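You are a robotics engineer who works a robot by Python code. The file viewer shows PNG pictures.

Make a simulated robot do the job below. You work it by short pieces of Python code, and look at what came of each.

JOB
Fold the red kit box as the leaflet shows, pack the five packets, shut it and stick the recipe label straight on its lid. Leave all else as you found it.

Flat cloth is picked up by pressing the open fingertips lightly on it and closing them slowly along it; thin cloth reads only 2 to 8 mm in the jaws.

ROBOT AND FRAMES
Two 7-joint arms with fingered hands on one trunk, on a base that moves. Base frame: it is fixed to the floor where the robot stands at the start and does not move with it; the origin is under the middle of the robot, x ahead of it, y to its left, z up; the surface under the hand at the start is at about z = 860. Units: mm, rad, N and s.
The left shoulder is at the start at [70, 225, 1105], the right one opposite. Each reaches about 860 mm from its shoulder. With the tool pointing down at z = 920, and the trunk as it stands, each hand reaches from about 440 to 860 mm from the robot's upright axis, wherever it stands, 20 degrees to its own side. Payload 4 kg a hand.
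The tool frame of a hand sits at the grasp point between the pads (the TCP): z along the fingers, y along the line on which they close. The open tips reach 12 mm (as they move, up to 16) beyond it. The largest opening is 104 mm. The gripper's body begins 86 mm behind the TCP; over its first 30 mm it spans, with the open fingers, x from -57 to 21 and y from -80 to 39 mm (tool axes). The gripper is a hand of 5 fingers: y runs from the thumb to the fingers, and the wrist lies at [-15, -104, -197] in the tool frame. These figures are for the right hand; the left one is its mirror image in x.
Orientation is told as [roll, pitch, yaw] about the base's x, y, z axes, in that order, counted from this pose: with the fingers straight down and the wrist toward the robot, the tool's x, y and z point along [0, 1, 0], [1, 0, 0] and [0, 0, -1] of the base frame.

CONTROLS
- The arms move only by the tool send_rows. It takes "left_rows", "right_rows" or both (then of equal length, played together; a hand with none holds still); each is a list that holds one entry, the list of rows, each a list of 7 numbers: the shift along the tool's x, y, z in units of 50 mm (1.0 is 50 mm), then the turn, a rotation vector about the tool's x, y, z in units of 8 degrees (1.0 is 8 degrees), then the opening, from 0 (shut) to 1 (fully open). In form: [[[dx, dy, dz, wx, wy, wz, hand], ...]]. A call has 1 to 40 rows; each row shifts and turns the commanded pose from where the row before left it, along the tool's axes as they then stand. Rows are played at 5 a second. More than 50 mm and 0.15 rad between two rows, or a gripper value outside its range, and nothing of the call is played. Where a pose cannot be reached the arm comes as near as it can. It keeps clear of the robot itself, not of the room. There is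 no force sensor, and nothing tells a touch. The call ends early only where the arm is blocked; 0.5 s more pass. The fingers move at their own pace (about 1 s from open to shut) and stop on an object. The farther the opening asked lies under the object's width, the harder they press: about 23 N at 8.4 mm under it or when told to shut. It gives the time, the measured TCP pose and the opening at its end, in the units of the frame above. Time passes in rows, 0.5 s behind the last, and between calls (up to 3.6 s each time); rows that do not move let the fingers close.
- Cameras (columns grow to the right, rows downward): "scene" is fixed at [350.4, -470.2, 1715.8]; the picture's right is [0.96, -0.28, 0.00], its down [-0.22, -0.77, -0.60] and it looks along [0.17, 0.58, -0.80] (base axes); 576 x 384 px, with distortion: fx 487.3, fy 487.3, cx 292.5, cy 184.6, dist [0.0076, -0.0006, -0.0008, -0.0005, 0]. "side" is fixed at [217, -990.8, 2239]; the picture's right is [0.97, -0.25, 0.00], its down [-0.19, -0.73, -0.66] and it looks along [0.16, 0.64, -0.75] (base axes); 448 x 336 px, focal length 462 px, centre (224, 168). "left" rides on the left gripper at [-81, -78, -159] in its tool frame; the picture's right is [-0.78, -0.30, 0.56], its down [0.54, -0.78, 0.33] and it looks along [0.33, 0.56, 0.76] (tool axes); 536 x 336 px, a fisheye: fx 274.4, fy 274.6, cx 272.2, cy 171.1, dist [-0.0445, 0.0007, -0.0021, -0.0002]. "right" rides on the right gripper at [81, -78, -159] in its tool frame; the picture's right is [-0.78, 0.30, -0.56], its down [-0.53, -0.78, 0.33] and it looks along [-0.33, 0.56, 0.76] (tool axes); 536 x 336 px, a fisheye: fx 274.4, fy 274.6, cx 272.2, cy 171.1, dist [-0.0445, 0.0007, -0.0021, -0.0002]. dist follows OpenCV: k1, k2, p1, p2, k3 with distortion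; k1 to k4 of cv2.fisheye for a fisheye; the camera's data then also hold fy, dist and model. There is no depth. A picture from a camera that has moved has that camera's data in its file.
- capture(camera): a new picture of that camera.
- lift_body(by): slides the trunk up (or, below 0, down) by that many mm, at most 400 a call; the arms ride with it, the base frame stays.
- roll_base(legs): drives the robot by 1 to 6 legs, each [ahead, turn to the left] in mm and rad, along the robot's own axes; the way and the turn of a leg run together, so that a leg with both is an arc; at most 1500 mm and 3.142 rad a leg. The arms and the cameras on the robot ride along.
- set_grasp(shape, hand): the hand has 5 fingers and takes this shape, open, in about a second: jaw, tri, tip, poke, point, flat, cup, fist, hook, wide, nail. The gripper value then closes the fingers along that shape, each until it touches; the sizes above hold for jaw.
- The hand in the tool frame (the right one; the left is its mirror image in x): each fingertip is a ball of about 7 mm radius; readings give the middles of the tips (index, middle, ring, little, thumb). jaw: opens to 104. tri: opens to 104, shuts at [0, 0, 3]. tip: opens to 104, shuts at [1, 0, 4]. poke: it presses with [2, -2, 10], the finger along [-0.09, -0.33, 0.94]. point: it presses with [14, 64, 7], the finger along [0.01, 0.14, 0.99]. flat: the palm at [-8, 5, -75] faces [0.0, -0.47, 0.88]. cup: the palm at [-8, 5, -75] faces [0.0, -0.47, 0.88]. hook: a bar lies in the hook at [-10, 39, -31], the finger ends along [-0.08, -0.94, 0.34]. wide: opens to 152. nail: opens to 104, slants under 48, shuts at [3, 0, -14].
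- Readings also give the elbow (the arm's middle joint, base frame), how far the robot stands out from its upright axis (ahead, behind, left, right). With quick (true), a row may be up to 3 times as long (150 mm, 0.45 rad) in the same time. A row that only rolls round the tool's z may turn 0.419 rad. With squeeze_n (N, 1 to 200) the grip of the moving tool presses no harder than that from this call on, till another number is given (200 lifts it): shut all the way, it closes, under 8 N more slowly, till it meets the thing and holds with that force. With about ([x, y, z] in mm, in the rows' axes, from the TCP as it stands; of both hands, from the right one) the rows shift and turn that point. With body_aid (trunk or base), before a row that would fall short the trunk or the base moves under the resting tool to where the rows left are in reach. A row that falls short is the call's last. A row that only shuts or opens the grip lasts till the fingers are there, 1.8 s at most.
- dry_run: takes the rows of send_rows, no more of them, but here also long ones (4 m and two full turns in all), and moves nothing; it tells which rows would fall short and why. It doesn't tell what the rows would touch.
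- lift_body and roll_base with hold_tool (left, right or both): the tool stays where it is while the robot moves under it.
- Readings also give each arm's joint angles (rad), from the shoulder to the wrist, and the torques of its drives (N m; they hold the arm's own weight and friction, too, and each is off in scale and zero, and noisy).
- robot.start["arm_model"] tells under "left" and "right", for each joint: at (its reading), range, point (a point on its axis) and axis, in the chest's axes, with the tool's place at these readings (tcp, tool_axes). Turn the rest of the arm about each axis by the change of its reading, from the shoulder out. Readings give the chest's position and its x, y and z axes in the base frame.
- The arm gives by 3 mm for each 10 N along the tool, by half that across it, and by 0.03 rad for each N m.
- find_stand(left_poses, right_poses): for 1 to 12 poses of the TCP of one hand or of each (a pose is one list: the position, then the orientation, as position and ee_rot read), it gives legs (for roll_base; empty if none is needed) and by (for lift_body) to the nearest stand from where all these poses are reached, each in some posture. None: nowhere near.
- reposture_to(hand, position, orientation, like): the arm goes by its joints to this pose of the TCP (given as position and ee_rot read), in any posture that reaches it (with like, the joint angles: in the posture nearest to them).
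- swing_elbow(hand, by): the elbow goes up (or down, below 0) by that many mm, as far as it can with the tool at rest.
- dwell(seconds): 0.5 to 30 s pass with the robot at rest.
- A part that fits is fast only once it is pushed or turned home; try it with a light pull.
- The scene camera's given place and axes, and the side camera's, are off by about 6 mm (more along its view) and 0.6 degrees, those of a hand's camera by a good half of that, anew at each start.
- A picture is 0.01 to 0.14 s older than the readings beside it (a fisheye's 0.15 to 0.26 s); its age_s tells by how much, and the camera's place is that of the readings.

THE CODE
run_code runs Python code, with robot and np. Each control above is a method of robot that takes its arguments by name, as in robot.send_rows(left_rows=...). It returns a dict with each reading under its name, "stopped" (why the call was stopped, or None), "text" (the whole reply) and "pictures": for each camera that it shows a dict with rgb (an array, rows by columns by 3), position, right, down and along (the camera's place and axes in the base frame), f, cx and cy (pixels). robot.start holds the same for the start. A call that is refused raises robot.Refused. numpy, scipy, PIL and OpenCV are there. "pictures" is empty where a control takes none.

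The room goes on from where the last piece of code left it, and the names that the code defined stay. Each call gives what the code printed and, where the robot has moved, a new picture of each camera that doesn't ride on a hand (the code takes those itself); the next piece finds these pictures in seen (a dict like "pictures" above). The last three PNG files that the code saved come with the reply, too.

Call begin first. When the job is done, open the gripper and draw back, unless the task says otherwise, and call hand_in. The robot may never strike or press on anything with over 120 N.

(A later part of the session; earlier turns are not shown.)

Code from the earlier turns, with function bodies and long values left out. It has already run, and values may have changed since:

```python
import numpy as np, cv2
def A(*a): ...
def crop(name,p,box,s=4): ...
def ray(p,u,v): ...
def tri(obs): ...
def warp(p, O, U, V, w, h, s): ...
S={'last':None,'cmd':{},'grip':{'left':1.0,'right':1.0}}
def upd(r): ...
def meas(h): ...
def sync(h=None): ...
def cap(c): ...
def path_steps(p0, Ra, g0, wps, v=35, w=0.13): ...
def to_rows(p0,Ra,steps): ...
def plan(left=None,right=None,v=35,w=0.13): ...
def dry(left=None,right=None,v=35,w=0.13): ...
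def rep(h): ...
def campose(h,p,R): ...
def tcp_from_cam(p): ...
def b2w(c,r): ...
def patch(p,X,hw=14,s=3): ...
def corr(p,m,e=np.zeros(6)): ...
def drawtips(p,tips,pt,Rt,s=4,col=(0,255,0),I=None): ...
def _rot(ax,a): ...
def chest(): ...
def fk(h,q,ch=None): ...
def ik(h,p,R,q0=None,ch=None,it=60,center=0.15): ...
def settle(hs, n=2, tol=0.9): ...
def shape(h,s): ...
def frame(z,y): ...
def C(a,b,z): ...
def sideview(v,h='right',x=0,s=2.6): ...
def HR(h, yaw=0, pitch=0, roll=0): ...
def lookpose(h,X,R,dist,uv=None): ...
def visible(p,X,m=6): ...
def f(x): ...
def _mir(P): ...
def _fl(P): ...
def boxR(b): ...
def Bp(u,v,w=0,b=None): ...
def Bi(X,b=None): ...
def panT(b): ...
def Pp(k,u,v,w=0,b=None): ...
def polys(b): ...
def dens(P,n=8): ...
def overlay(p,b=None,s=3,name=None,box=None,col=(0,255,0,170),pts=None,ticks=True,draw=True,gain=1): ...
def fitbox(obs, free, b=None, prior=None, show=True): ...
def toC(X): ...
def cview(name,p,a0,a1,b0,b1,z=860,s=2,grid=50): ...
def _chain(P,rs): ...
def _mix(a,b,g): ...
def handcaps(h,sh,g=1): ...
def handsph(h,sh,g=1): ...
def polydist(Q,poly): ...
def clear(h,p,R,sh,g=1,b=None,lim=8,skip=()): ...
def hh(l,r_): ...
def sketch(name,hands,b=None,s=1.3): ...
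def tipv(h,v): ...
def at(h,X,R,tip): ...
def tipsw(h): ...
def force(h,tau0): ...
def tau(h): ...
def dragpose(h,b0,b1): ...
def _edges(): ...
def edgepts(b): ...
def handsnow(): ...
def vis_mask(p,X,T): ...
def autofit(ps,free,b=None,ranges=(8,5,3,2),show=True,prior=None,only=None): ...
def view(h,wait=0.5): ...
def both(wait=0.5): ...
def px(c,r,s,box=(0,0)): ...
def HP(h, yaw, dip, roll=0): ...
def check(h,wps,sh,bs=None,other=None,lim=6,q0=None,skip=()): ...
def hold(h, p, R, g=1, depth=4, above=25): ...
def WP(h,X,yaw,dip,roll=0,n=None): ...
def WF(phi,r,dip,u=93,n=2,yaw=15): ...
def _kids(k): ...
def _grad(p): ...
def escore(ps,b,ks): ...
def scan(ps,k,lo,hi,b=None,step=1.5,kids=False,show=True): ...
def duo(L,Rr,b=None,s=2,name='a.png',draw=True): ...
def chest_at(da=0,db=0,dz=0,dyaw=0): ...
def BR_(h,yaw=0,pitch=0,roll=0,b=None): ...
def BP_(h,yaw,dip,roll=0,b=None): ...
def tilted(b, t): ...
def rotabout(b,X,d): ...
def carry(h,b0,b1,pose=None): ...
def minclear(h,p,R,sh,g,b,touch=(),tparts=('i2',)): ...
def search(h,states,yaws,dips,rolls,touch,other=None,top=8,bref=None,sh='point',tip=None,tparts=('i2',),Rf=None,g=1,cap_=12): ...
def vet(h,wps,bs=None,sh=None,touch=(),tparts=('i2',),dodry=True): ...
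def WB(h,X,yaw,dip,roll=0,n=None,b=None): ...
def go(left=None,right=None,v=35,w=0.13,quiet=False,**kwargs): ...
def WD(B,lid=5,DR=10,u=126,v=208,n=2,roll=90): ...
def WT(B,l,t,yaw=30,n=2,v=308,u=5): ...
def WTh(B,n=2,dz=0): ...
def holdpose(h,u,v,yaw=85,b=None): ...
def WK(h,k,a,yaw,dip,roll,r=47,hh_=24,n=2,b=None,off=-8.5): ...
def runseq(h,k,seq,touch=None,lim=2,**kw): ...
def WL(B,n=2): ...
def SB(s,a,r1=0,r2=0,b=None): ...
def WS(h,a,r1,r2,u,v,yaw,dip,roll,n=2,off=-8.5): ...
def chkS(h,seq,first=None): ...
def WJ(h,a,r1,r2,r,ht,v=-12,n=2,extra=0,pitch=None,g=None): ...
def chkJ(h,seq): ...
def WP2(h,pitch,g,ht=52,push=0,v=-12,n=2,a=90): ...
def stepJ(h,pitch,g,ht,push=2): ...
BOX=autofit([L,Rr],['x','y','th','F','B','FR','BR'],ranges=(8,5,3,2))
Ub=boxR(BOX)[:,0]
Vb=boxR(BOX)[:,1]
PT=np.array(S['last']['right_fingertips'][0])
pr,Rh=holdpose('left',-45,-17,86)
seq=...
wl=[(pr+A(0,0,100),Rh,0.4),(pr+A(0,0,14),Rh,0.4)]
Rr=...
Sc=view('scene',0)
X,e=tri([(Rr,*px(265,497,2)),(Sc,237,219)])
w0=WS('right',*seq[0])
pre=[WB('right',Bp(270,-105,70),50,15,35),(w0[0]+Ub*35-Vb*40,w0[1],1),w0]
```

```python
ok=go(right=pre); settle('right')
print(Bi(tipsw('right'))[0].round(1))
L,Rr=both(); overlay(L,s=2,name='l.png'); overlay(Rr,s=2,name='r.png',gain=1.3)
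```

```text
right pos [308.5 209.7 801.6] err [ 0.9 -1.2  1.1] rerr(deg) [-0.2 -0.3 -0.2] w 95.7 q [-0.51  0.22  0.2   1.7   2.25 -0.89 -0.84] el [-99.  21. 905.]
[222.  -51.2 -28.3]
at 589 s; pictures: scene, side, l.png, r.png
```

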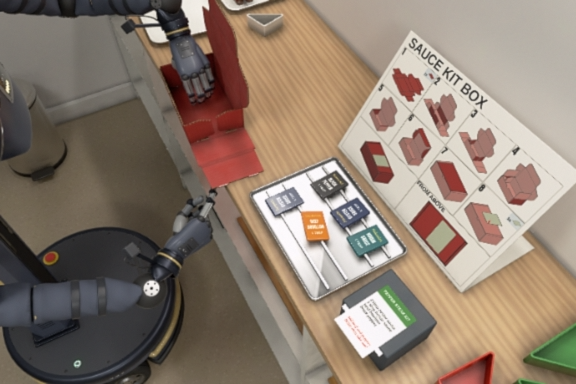

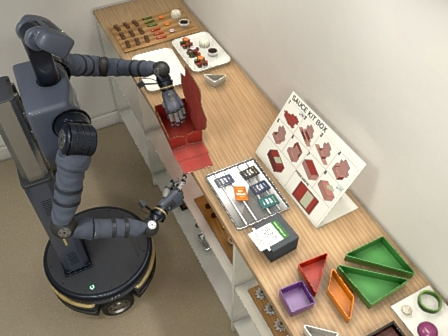

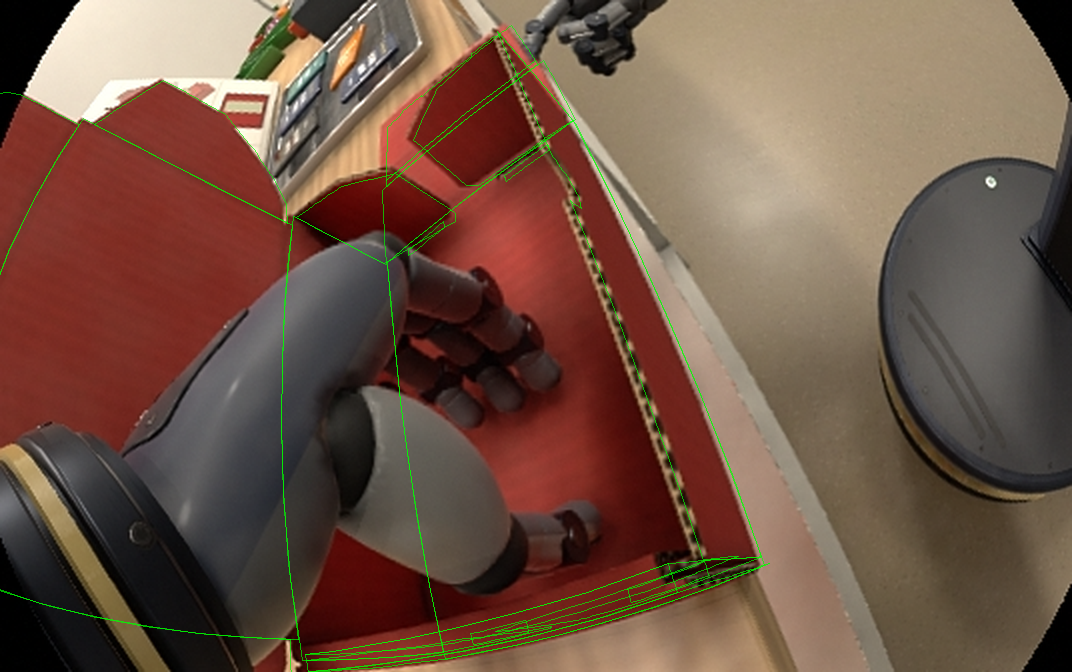

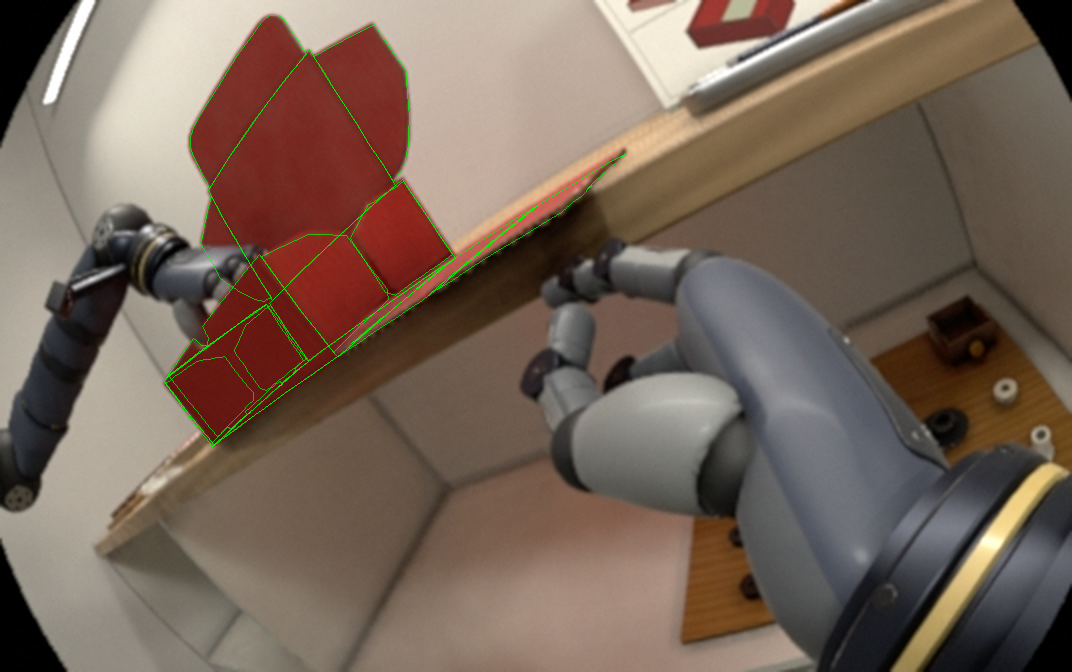

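```python
go(right=[WS('right',*a) for a in seq[1:7]])
print(Bi(tipsw('right'))[0].round(1))
L,Rr=both(); b=SB('R',64,4,4); overlay(L,b,s=2,name='l.png'); overlay(Rr,b,s=2,name='r.png',gain=1.3)
```

```text
right pos [339.1 248.6 931.9] err [ 1.5 -1.4  0.5] rerr(deg) [-0.  -0.1 -0. ] w 0.0 q [-0.34  0.62  0.07  2.05  2.03 -0.72 -0.45] el [ -9. -81. 935.]
[164.9 -20.7 109.8]
at 592 s; pictures: scene, side, l.png, r.png
```

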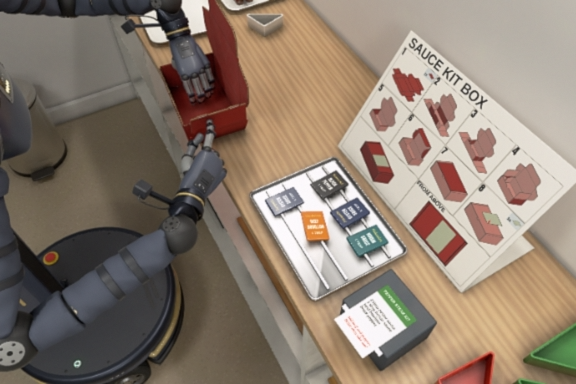

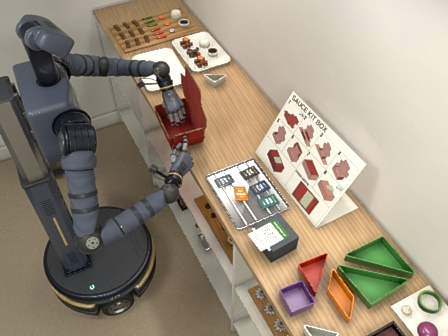

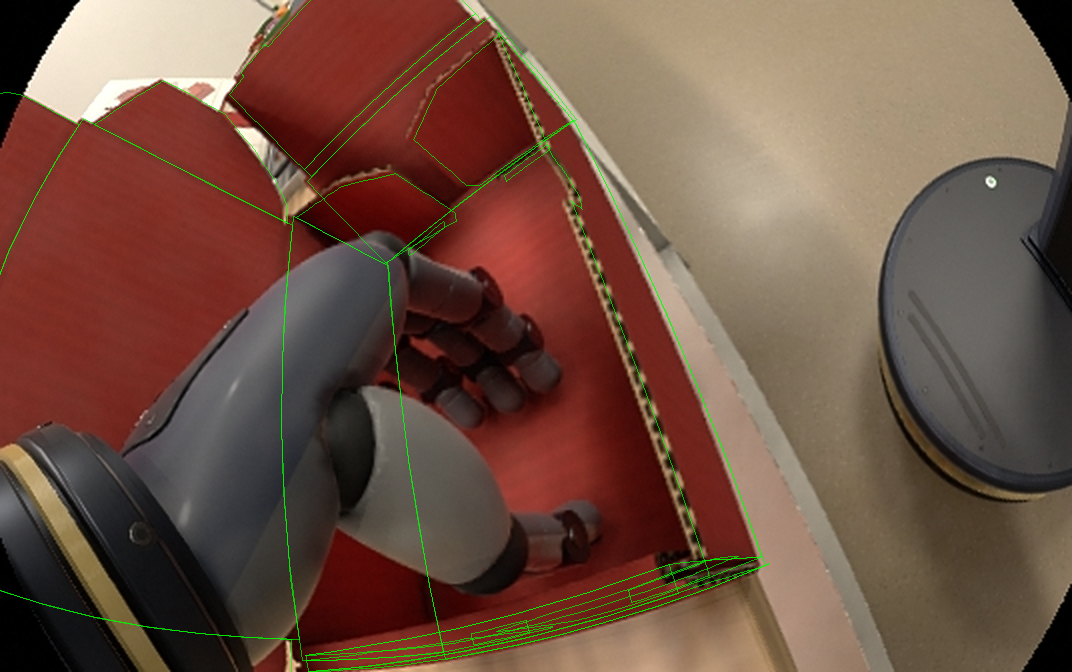

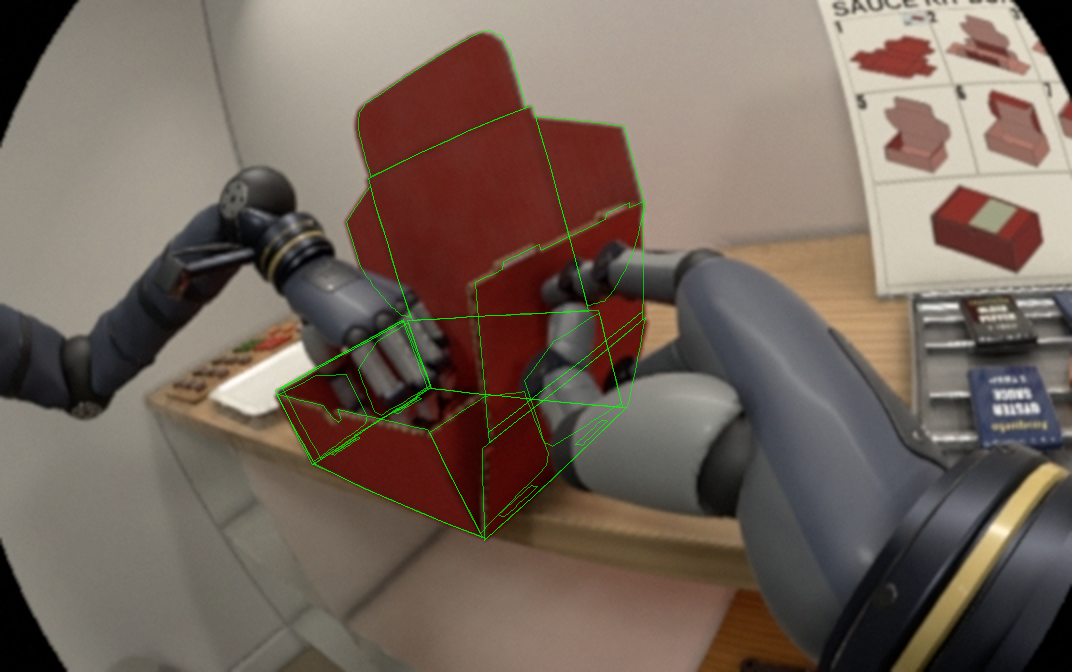

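```python
go(right=[WS('right',*a) for a in seq[7:11]])
print(Bi(tipsw('right'))[0].round(1))
L,Rr=both(); b=SB('R',90,22,22); b=autofit([L,Rr],['x','y','th','R','Rs','Ri'],b); overlay(L,b,s=2,name='l.png'); overlay(Rr,b,s=2,name='r.png',gain=1.3)
```

```text
right pos [381.6 305.4 948.3] err [-0.  -1.2 -0.1] rerr(deg) [ 0.  -0.1  0. ] w 96.0 q [ 0.36  0.81 -0.41  2.03  1.55 -0.99 -0.42] el [168. -88. 985.]
[ 74.3  -3.  115. ]
fit {'x': 383.5, 'y': 436.8, 'th': 8.3, 'R': 92.9, 'Rs': -0.3, 'Ri': 43.5} n {'R': 43, 'Rs': 0, 'Ri': 71} med 0.28 C [474.9 335.2 862. ]
at 595 s; pictures: scene, side, l.png, r.png
```

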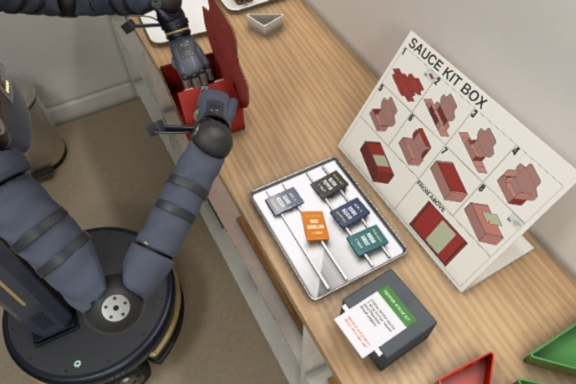

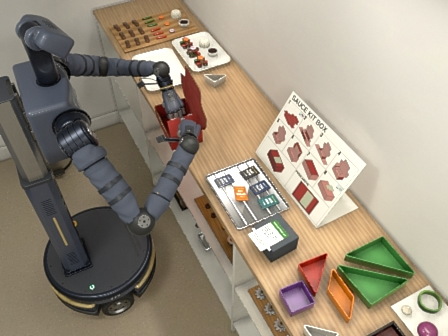

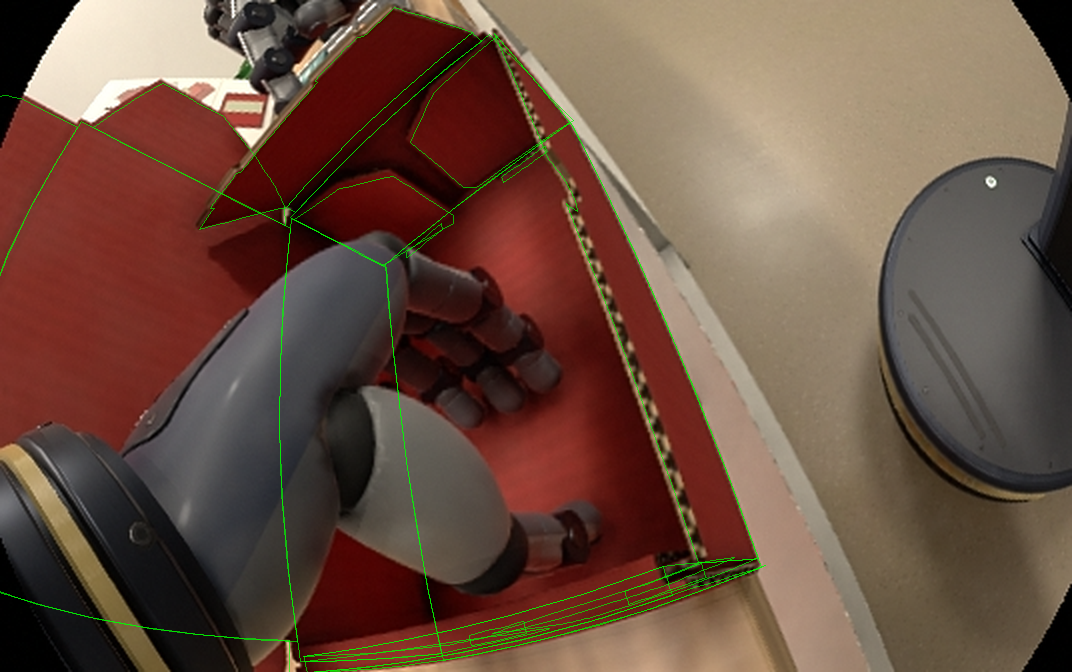

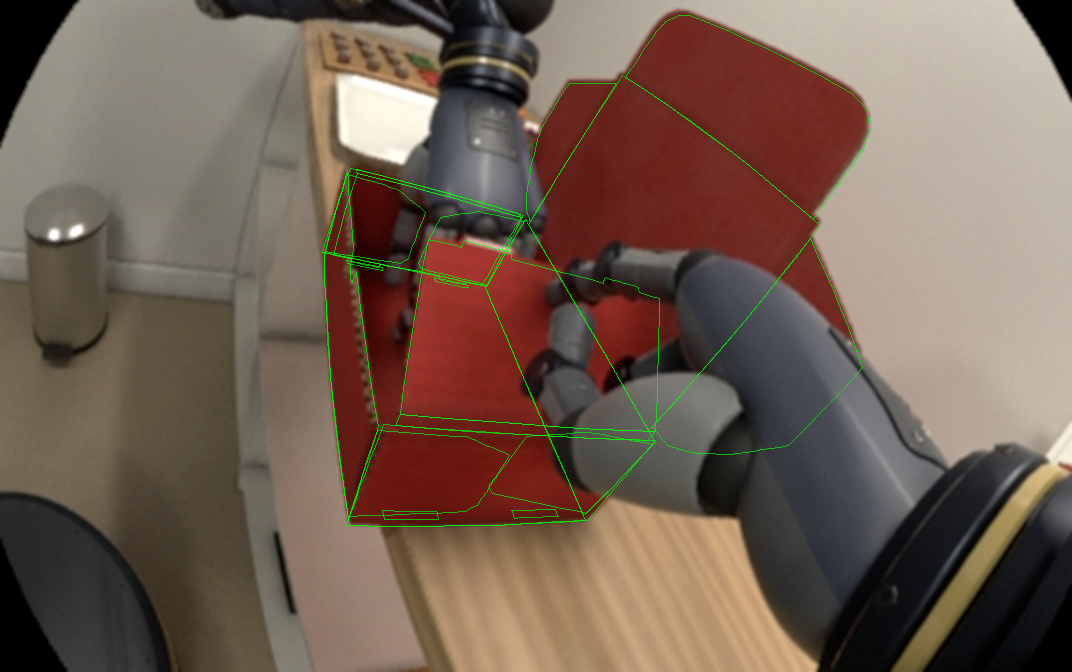

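```python
BOX.update(x=382.8,y=436.6,th=8.2)
go(right=[WS('right',*a) for a in seq[11:]])
print(Bi(tipsw('right'))[0].round(1))
L,Rr=both(); b=SB('R',91,55,55); b=autofit([L,Rr],['x','y','th','R','Rs','Ri','F','B'],b); overlay(L,b,s=2,name='l.png'); overlay(Rr,b,s=2,name='r.png',gain=1.3)
```

```text
right pos [396.7 320.8 929.1] err [-1.7 -0.9  1.3] rerr(deg) [ 0.1 -0.3 -0.1] w 0.0 q [ 0.81  0.64 -0.77  1.89  1.29 -1.45 -0.4 ] el [ 267.  -19. 1014.]
[50.1 -5.2 62.5]
fit {'x': 383.8, 'y': 435.2, 'th': 7.9, 'R': 92.4, 'Rs': 41.0, 'Ri': 63.1, 'F': 86.5, 'B': 89.8} n {'R': 35, 'Rs': 0, 'Ri': 38, 'F': 115, 'B': 2} med 0.27 C [474.8 333.6 862. ]
at 597 s; pictures: scene, side, l.png, r.png
```

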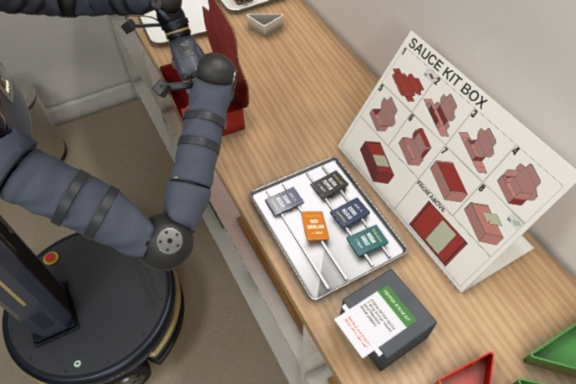

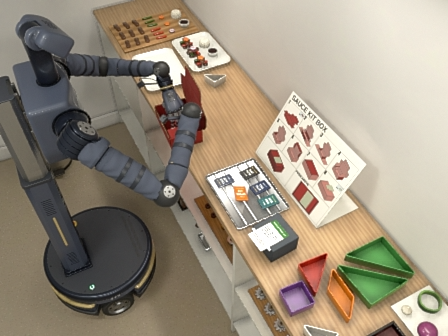

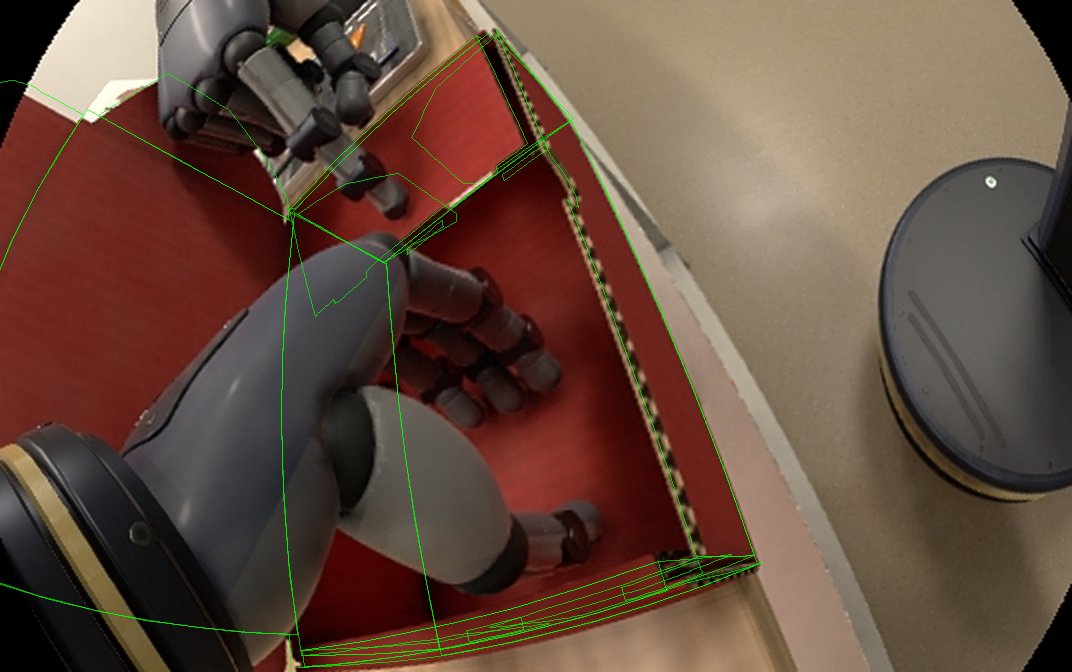

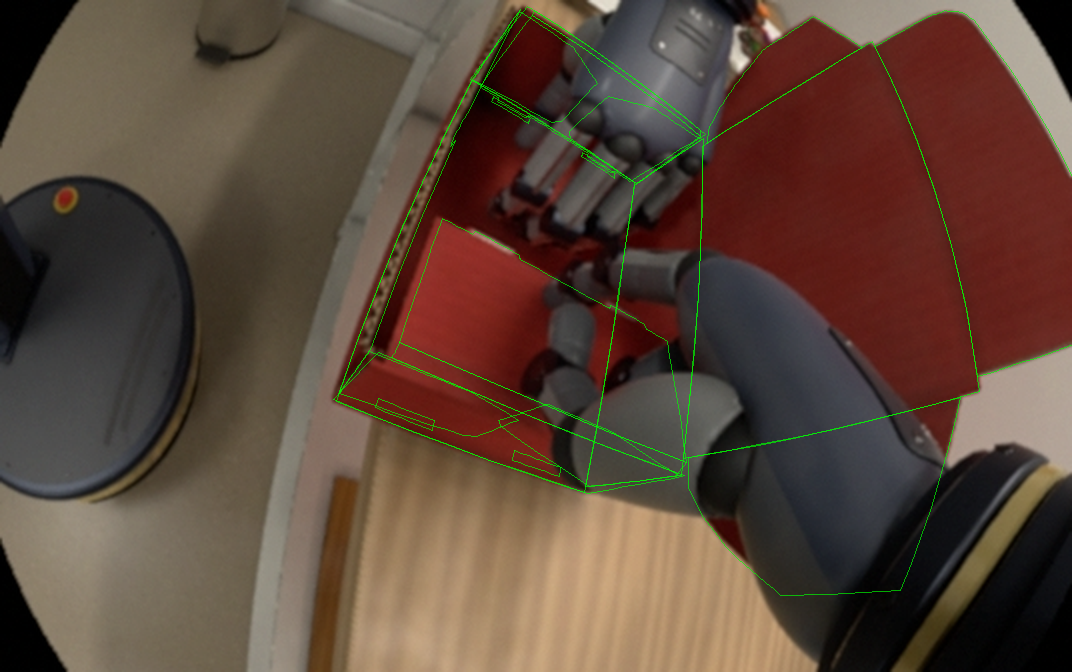

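```python
ret=[(90,75,5,234,-4,80,62,0),(86,60,3,234,-4,78,54,0),(76,50,0,234,-4,76,46,0),(62,45,0,234,-6,74,38,10),(52,35,0,234,-8,72,30,20),(40,25,0,234,-10,70,25,30)]
go(right=[WS('right',*a) for a in ret])
p,R=S['cmd']['right']; w=(p+A(0,0,55)+Ub*25,R,1)
go(right=w)
L,Rr=both(); b=SB('R',63,63,0); b=autofit([L,Rr],['R','Rs','Ri','F','B'],b,ranges=(14,8,5,3,2)); overlay(L,b,s=2,name='l.png'); overlay(Rr,b,s=2,name='r.png',gain=1.3)
```

```text
right pos [373.5 200.5 914.4] err [-1.3  0.4 -0.5] rerr(deg) [ 0.3 -0.1 -0.1] w 96.0 q [-0.18  0.88  0.02  1.94  2.02 -0.85 -0.74] el [  58. -133.  981.]
right pos [380.1 177.2 969.8] err [ 1.8  1.9 -0.1] rerr(deg) [ 0.1 -0.1  0. ] w 96.0 q [-0.19  1.    0.14  1.98  2.1  -0.88 -0.65] el [  66. -151. 1018.]
fit {'R': 66.1, 'Rs': 61.1, 'Ri': -3.8, 'F': 88.7, 'B': 89.0} n {'R': 41, 'Rs': 32, 'Ri': 54, 'F': 119, 'B': 2} med 0.25 C [474.1 335.2 862. ]
at 602 s; pictures: scene, side, l.png, r.png
```

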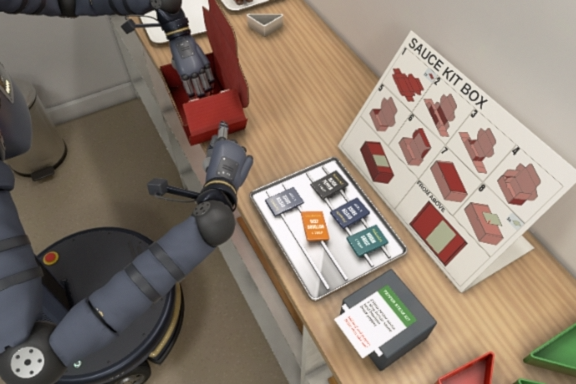

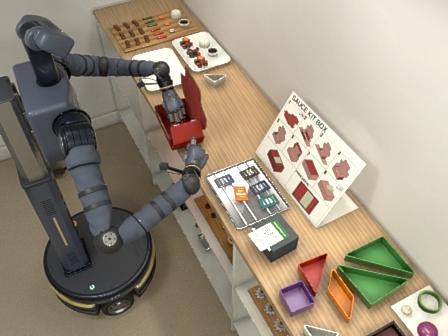

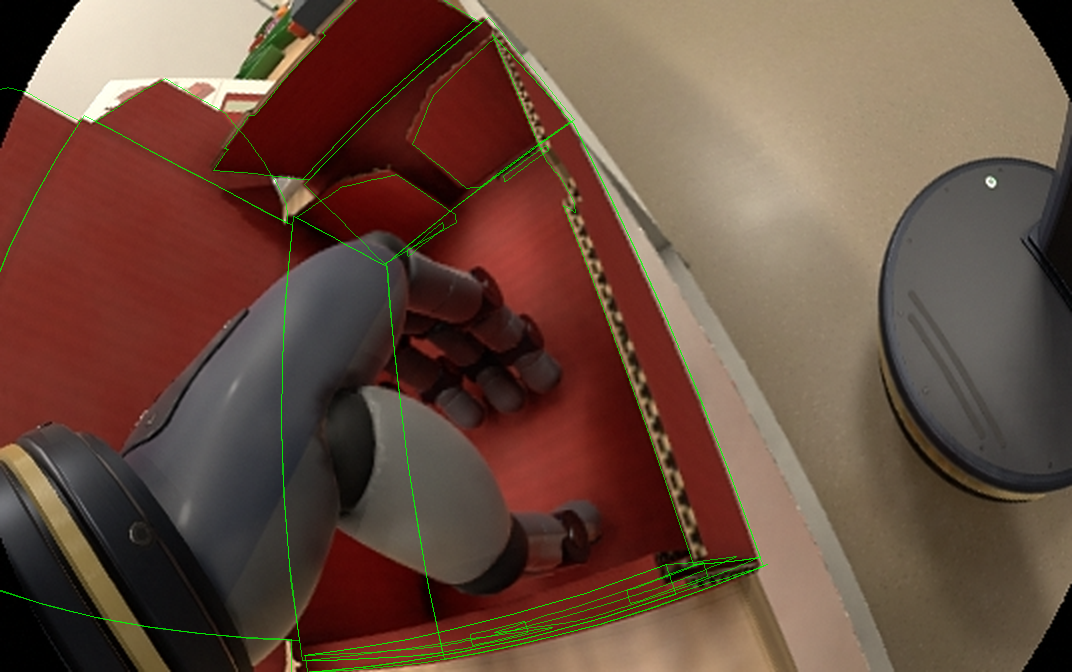

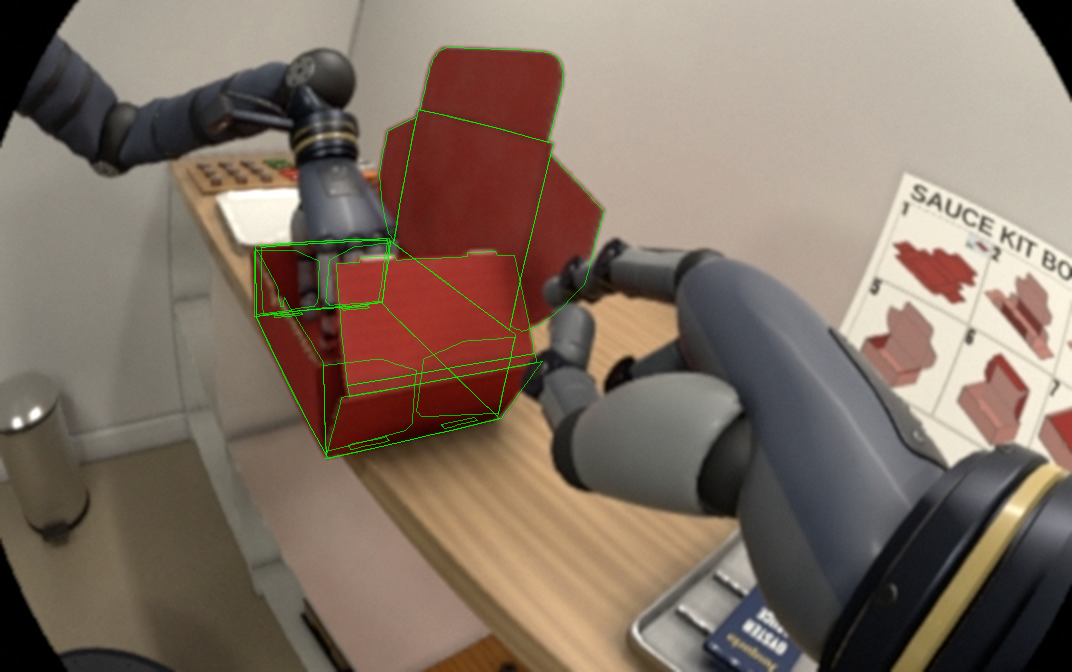

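```python
BOX.update(R=66,Rs=61,Ri=-3,F=88.3,B=88.6)
shape('right','jaw')
w1,b1,_=WJ('right',52,63,0,50,45,pitch=44,g=1)
def tipsof(h,w):
    g=w[2]; T=np.array([[6,7+52*g,3.5],[-11,7+52*g,4],[-28,8+52*g,0],[0,-8-52*g,2.5]])*(A(-1,1,1) if h=='left' else 1)
    return w[0]+T@w[1].T
def show(h,w): print(np.round(Bi(tipsof(h,w))[[0,1,2,3]]).astype(int).tolist())
print('panel pts', [Bi(Pp(k,u,-12)).round().tolist() for k,u in (('R',177),('Rs',183),('Ri',248))])
show('right',w1); print(clear('right',w1[0],w1[1],'jaw',1,BOX,15))
for a in [(55,0.35,52,0,64),(48,0.35,52,0,78),(42,0.35,52,3,90),(25,0.35,52,3,90),(10,0.35,51,3,90),(-3,0.35,49,2,90),(-4,0.35,43,2,90)]:
    w=WP2('right',*a[:4],a=a[4]); show('right',w); print('   ',hh((*meas('left'),'jaw',0.4),(w[0],w[1],'jaw',w[2])),{k:v for k,v in clear('right',w[0],w[1],'jaw',w[2],BOX,8).items() if k[0]!='R'}, ik('right',w[0],w[1])[1:4])
```

```text
panel pts [[136.0, -12.0, 63.0], [133.0, -12.0, 67.0], [96.0, -12.0, 121.0]]
[[57, -18, 113], [56, -1, 112], [58, 16, 116], [143, -12, 31]]
{'R': (11.0, 't2'), 'Rs': (12.4, 't1'), 'Ri': (-0.4, 'i0')}
[[109, -18, 85], [108, -1, 85], [111, 16, 88], [139, -12, 44]]
    (101.8, 'm0', 'm2') {} (np.float64(5.271441804947985e-13), np.float64(3.7442272750094454e-14), np.float64(0.6034982014050501))
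[[92, -18, 87], [92, -1, 87], [94, 16, 90], [128, -12, 50]]
    (86.5, 'm0', 'm2') {} (np.float64(3.595093471822542e-13), np.float64(8.698306030524164e-15), np.float64(0.690274806692766))
[[75, -18, 86], [75, -1, 86], [77, 16, 89], [114, -12, 52]]
    (69.4, 'm0', 'm2') {'FR': (2.3, 't2')} (np.float64(2.604892696897332e-13), np.float64(1.2625123367416397e-14), np.float64(0.7674782482224491))
[[67, -18, 73], [66, -1, 73], [67, 16, 77], [114, -12, 52]]
    (58.5, 'm0', 'm2') {'FR': (2.2, 't2')} (np.float64(1.2710574864626038e-13), np.float64(2.0696948484324807e-14), np.float64(0.7005161280800818))
[[63, -18, 59], [63, -1, 59], [62, 16, 63], [114, -12, 51]]
    (50.1, 'm0', 'm1') {'FR': (2.1, 't2')} (np.float64(3.457650183405701e-13), np.float64(7.73994463770171e-15), np.float64(0.6675424519288595))
[[63, -18, 46], [63, -1, 45], [62, 16, 49], [114, -12, 49]]
    (38.4, 'm0', 'm0') {'FR': (3.1, 't2')} (np.float64(2.604892696897332e-13), np.float64(9.227147013883856e-15), np.float64(0.6754522978929642))
[[63, -18, 39], [63, -1, 38], [62, 16, 42], [114, -12, 43]]
    (36.1, 'm0', 'm0') {'FR': (3.1, 't2')} (np.float64(2.1268859807002749e-13), np.float64(1.9243342855789325e-14), np.float64(0.6821321349857341))
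at 603 s; pictures: scene, side
```

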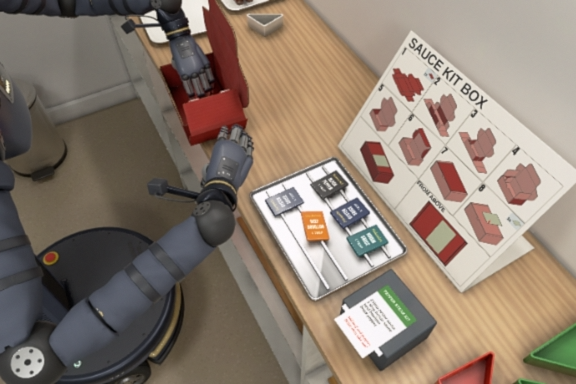

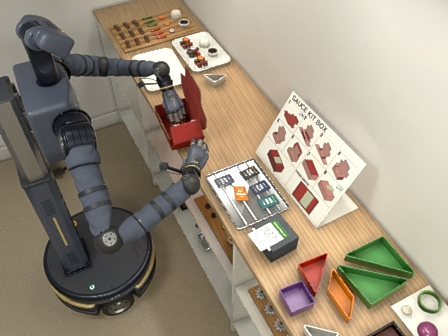

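```python
w1=(w1[0]+A(0,0,4),w1[1],1)
app=[(w1[0]-w1[1][:,2]*85,w1[1],1),w1]
if vet('right',app)>-2:
    go(right=app); print(Bi(tipsw('right')).round().tolist())
L,Rr=both(); overlay(L,s=2,name='l.png'); overlay(Rr,s=2,name='r.png',gain=1.3)
```

```text
vet right min (2.4, 'Ri:i0', 13) of 14 hands 62.1
right pos [385.9 333.7 940.4] err [ 0.5 -0.8  0. ] rerr(deg) [-0.1  0.2  0.1] w 97.0 q [ 0.37  0.59 -0.35  1.71  1.97 -1.2  -1.21] el [174. -32. 941.]
[[61.0, -17.0, 113.0], [57.0, -1.0, 117.0], [59.0, 16.0, 120.0], [74.0, 31.0, 133.0], [143.0, -11.0, 37.0]]
at 610 s; pictures: scene, side, l.png, r.png
```

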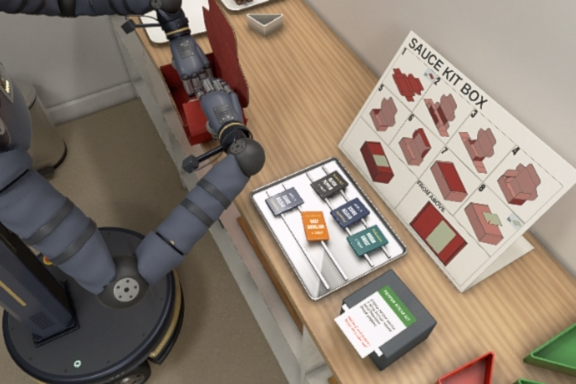

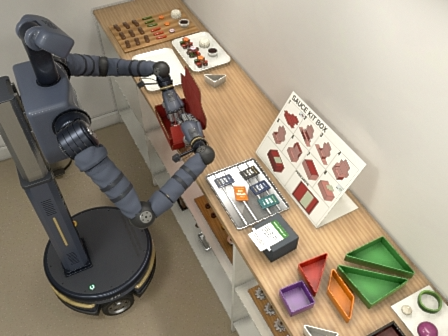

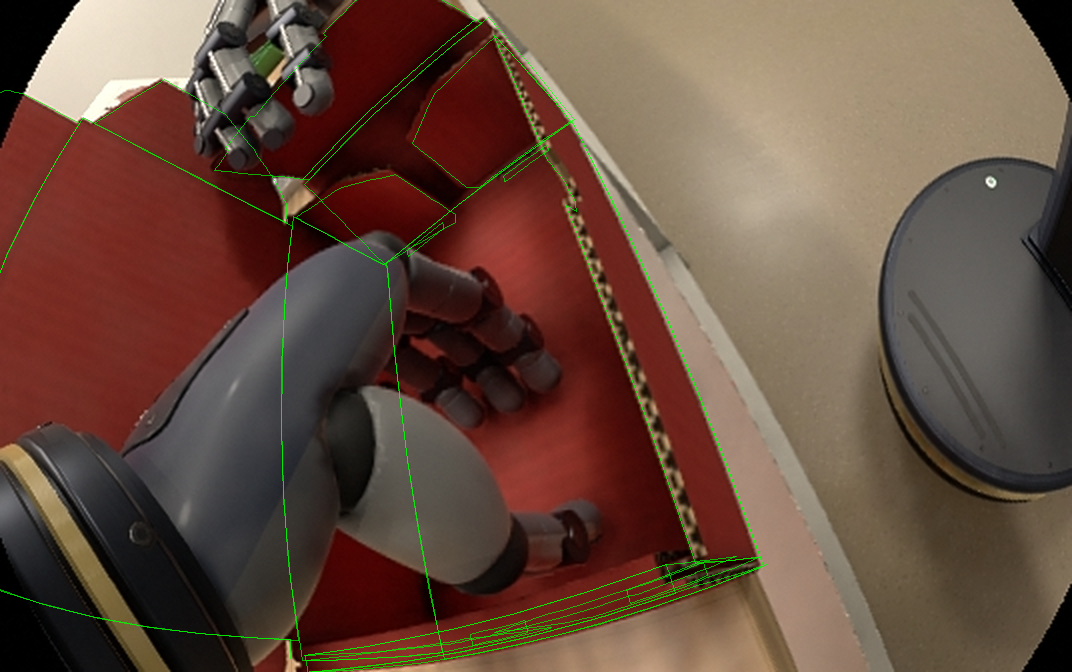

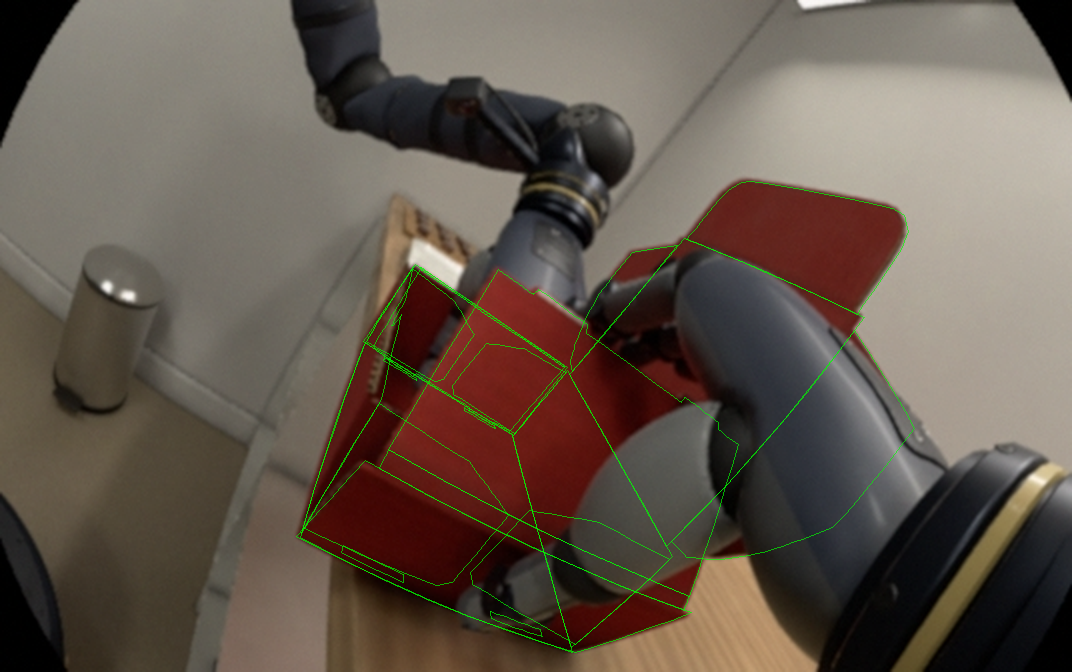

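```python
def stepA(h,pitch,g,ht,push,a):
    p,R=S['cmd'][h]; w=WP2(h,pitch,g,ht,push,n=3,a=a)
    go(**{h:[w]},quiet=True); upd(robot.dwell(seconds=0.5))
    print(g,S['last'][h+'_gripper_width'],Bi(tipsw(h))[[0,1,4]].round(1).tolist())
stepA('right',48,0.78,48,-3,62)
stepA('right',52,0.55,50,-2,64)
stepA('right',55,0.37,52,0,66)
L=view('left',0); overlay(L,SB('R',66,60,35),s=2,name='c.png')
go(right=[WP2('right',48,0.37,52,0,a=78),WP2('right',42,0.37,52,3)])
print(Bi(tipsw('right'))[[0,1,4]].round(1).tolist())
L,Rr=both(); b=SB('R',91,60,35); overlay(L,b,s=2,name='l.png'); overlay(Rr,b,s=2,name='r.png',gain=1.3)
```

```text
0.78 79.0 [[75.2, -19.1, 108.4], [76.1, -2.1, 108.0], [140.0, -13.0, 38.5]]
0.55 64.8 [[94.1, -17.6, 97.5], [94.8, -1.9, 96.5], [145.1, -12.9, 36.1]]
0.37 62.0 [[101.4, -16.0, 94.6], [104.0, -0.7, 94.7], [148.9, -10.5, 31.7]]
right pos [385.  334.8 936.1] err [ 0.5 -5.8  1.6] rerr(deg) [-0.9 -0.8 -0.3] w 62.9 q [ 0.39  0.62 -0.39  1.74  1.93 -1.17 -1.18] el [182. -35. 945.]
[[71.7, -17.9, 95.7], [73.1, -2.2, 95.2], [132.6, -12.8, 42.8]]
at 620 s; pictures: scene, side, c.png, l.png, r.png
```

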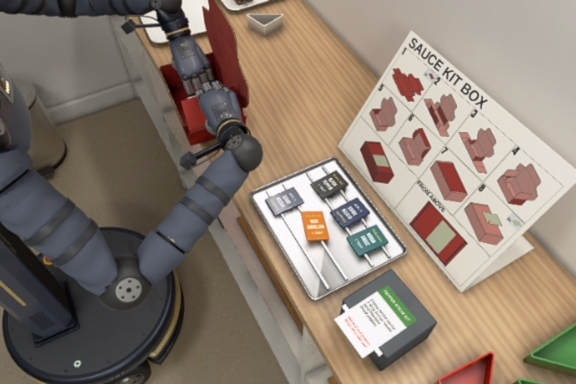

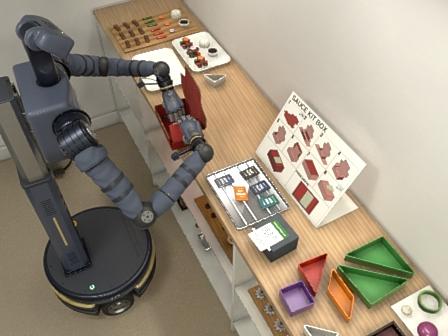

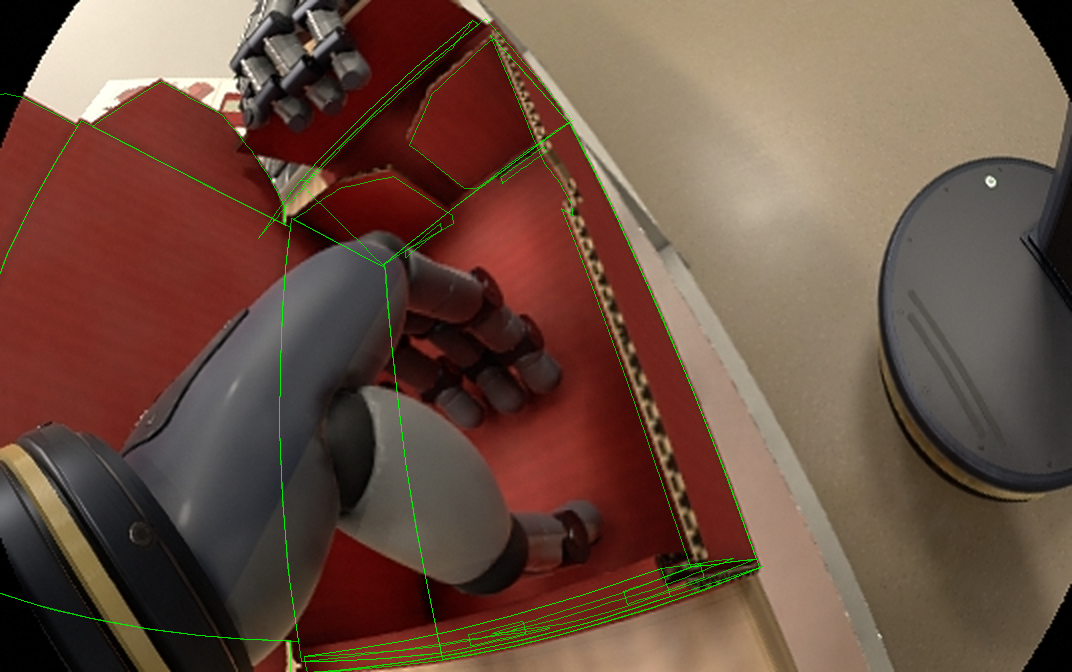

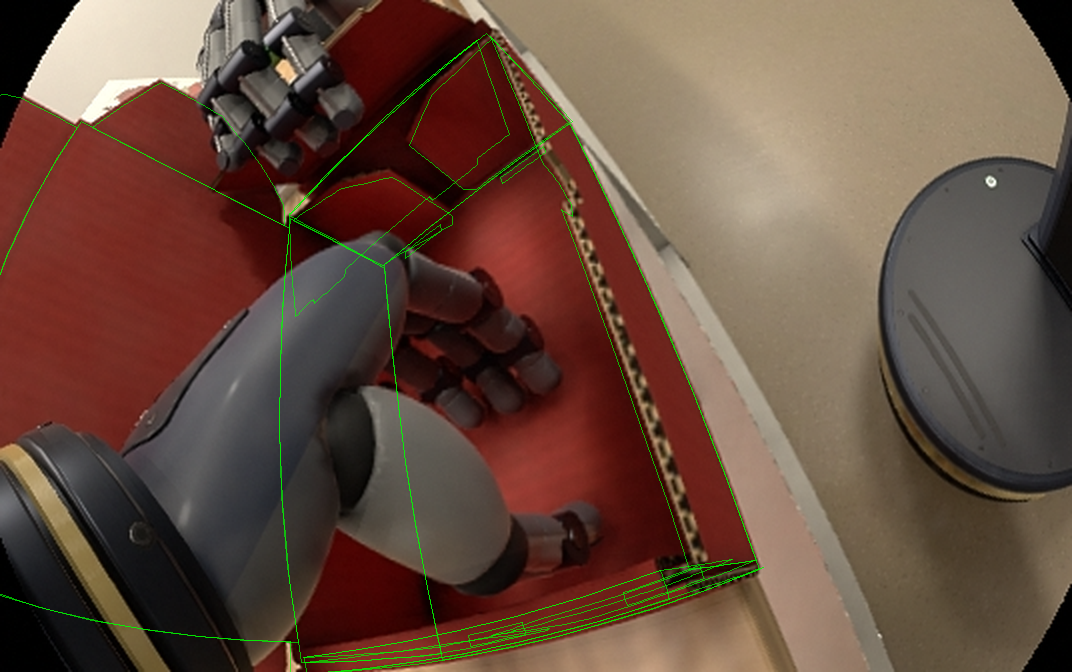

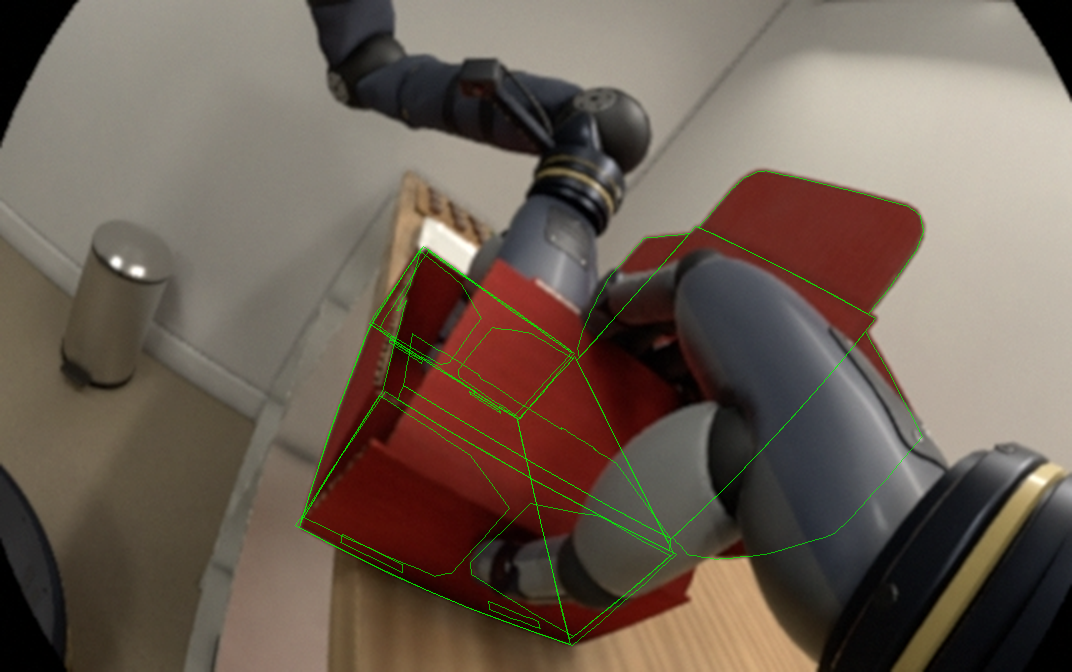

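```python
w=WP2('right',50,0.7,48,-2,a=64); go(right=w,quiet=True)
go(right=(w1[0],w1[1],1,3)); upd(robot.dwell(seconds=0.5))
go(right=(w1[0]-w1[1][:,2]*75,w1[1],1))
L,Rr=both(); b=autofit([L,Rr],['x','y','th','R','Rs','Ri','F','B'],BOX,ranges=(14,8,5,3,2)); overlay(L,b,s=2,name='l.png'); overlay(Rr,b,s=2,name='r.png',gain=1.3)
```

```text
right pos [384.8 334.9 939. ] err [-0.6  0.4 -1.4] rerr(deg) [ 0.2 -0.1 -0.1] w 98.5 q [ 0.36  0.6  -0.36  1.72  1.98 -1.18 -1.22] el [173. -30. 945.]
right pos [392.9 282.8 993.7] err [ 0.1 -0.1 -0.6] rerr(deg) [ 0.2 -0.1  0. ] w 98.6 q [ 0.39  0.71 -0.25  1.76  2.09 -1.27 -1.14] el [180. -62. 965.]
fit {'x': 382.6, 'y': 434.5, 'th': 8.2, 'R': 61.0, 'Rs': 66.7, 'Ri': -8.7, 'F': 88.0, 'B': 88.6} n {'R': 37, 'Rs': 28, 'Ri': 44, 'F': 118, 'B': 2} med 0.27 C [473.5 333.2 862. ]
at 624 s; pictures: scene, side, l.png, r.png
```

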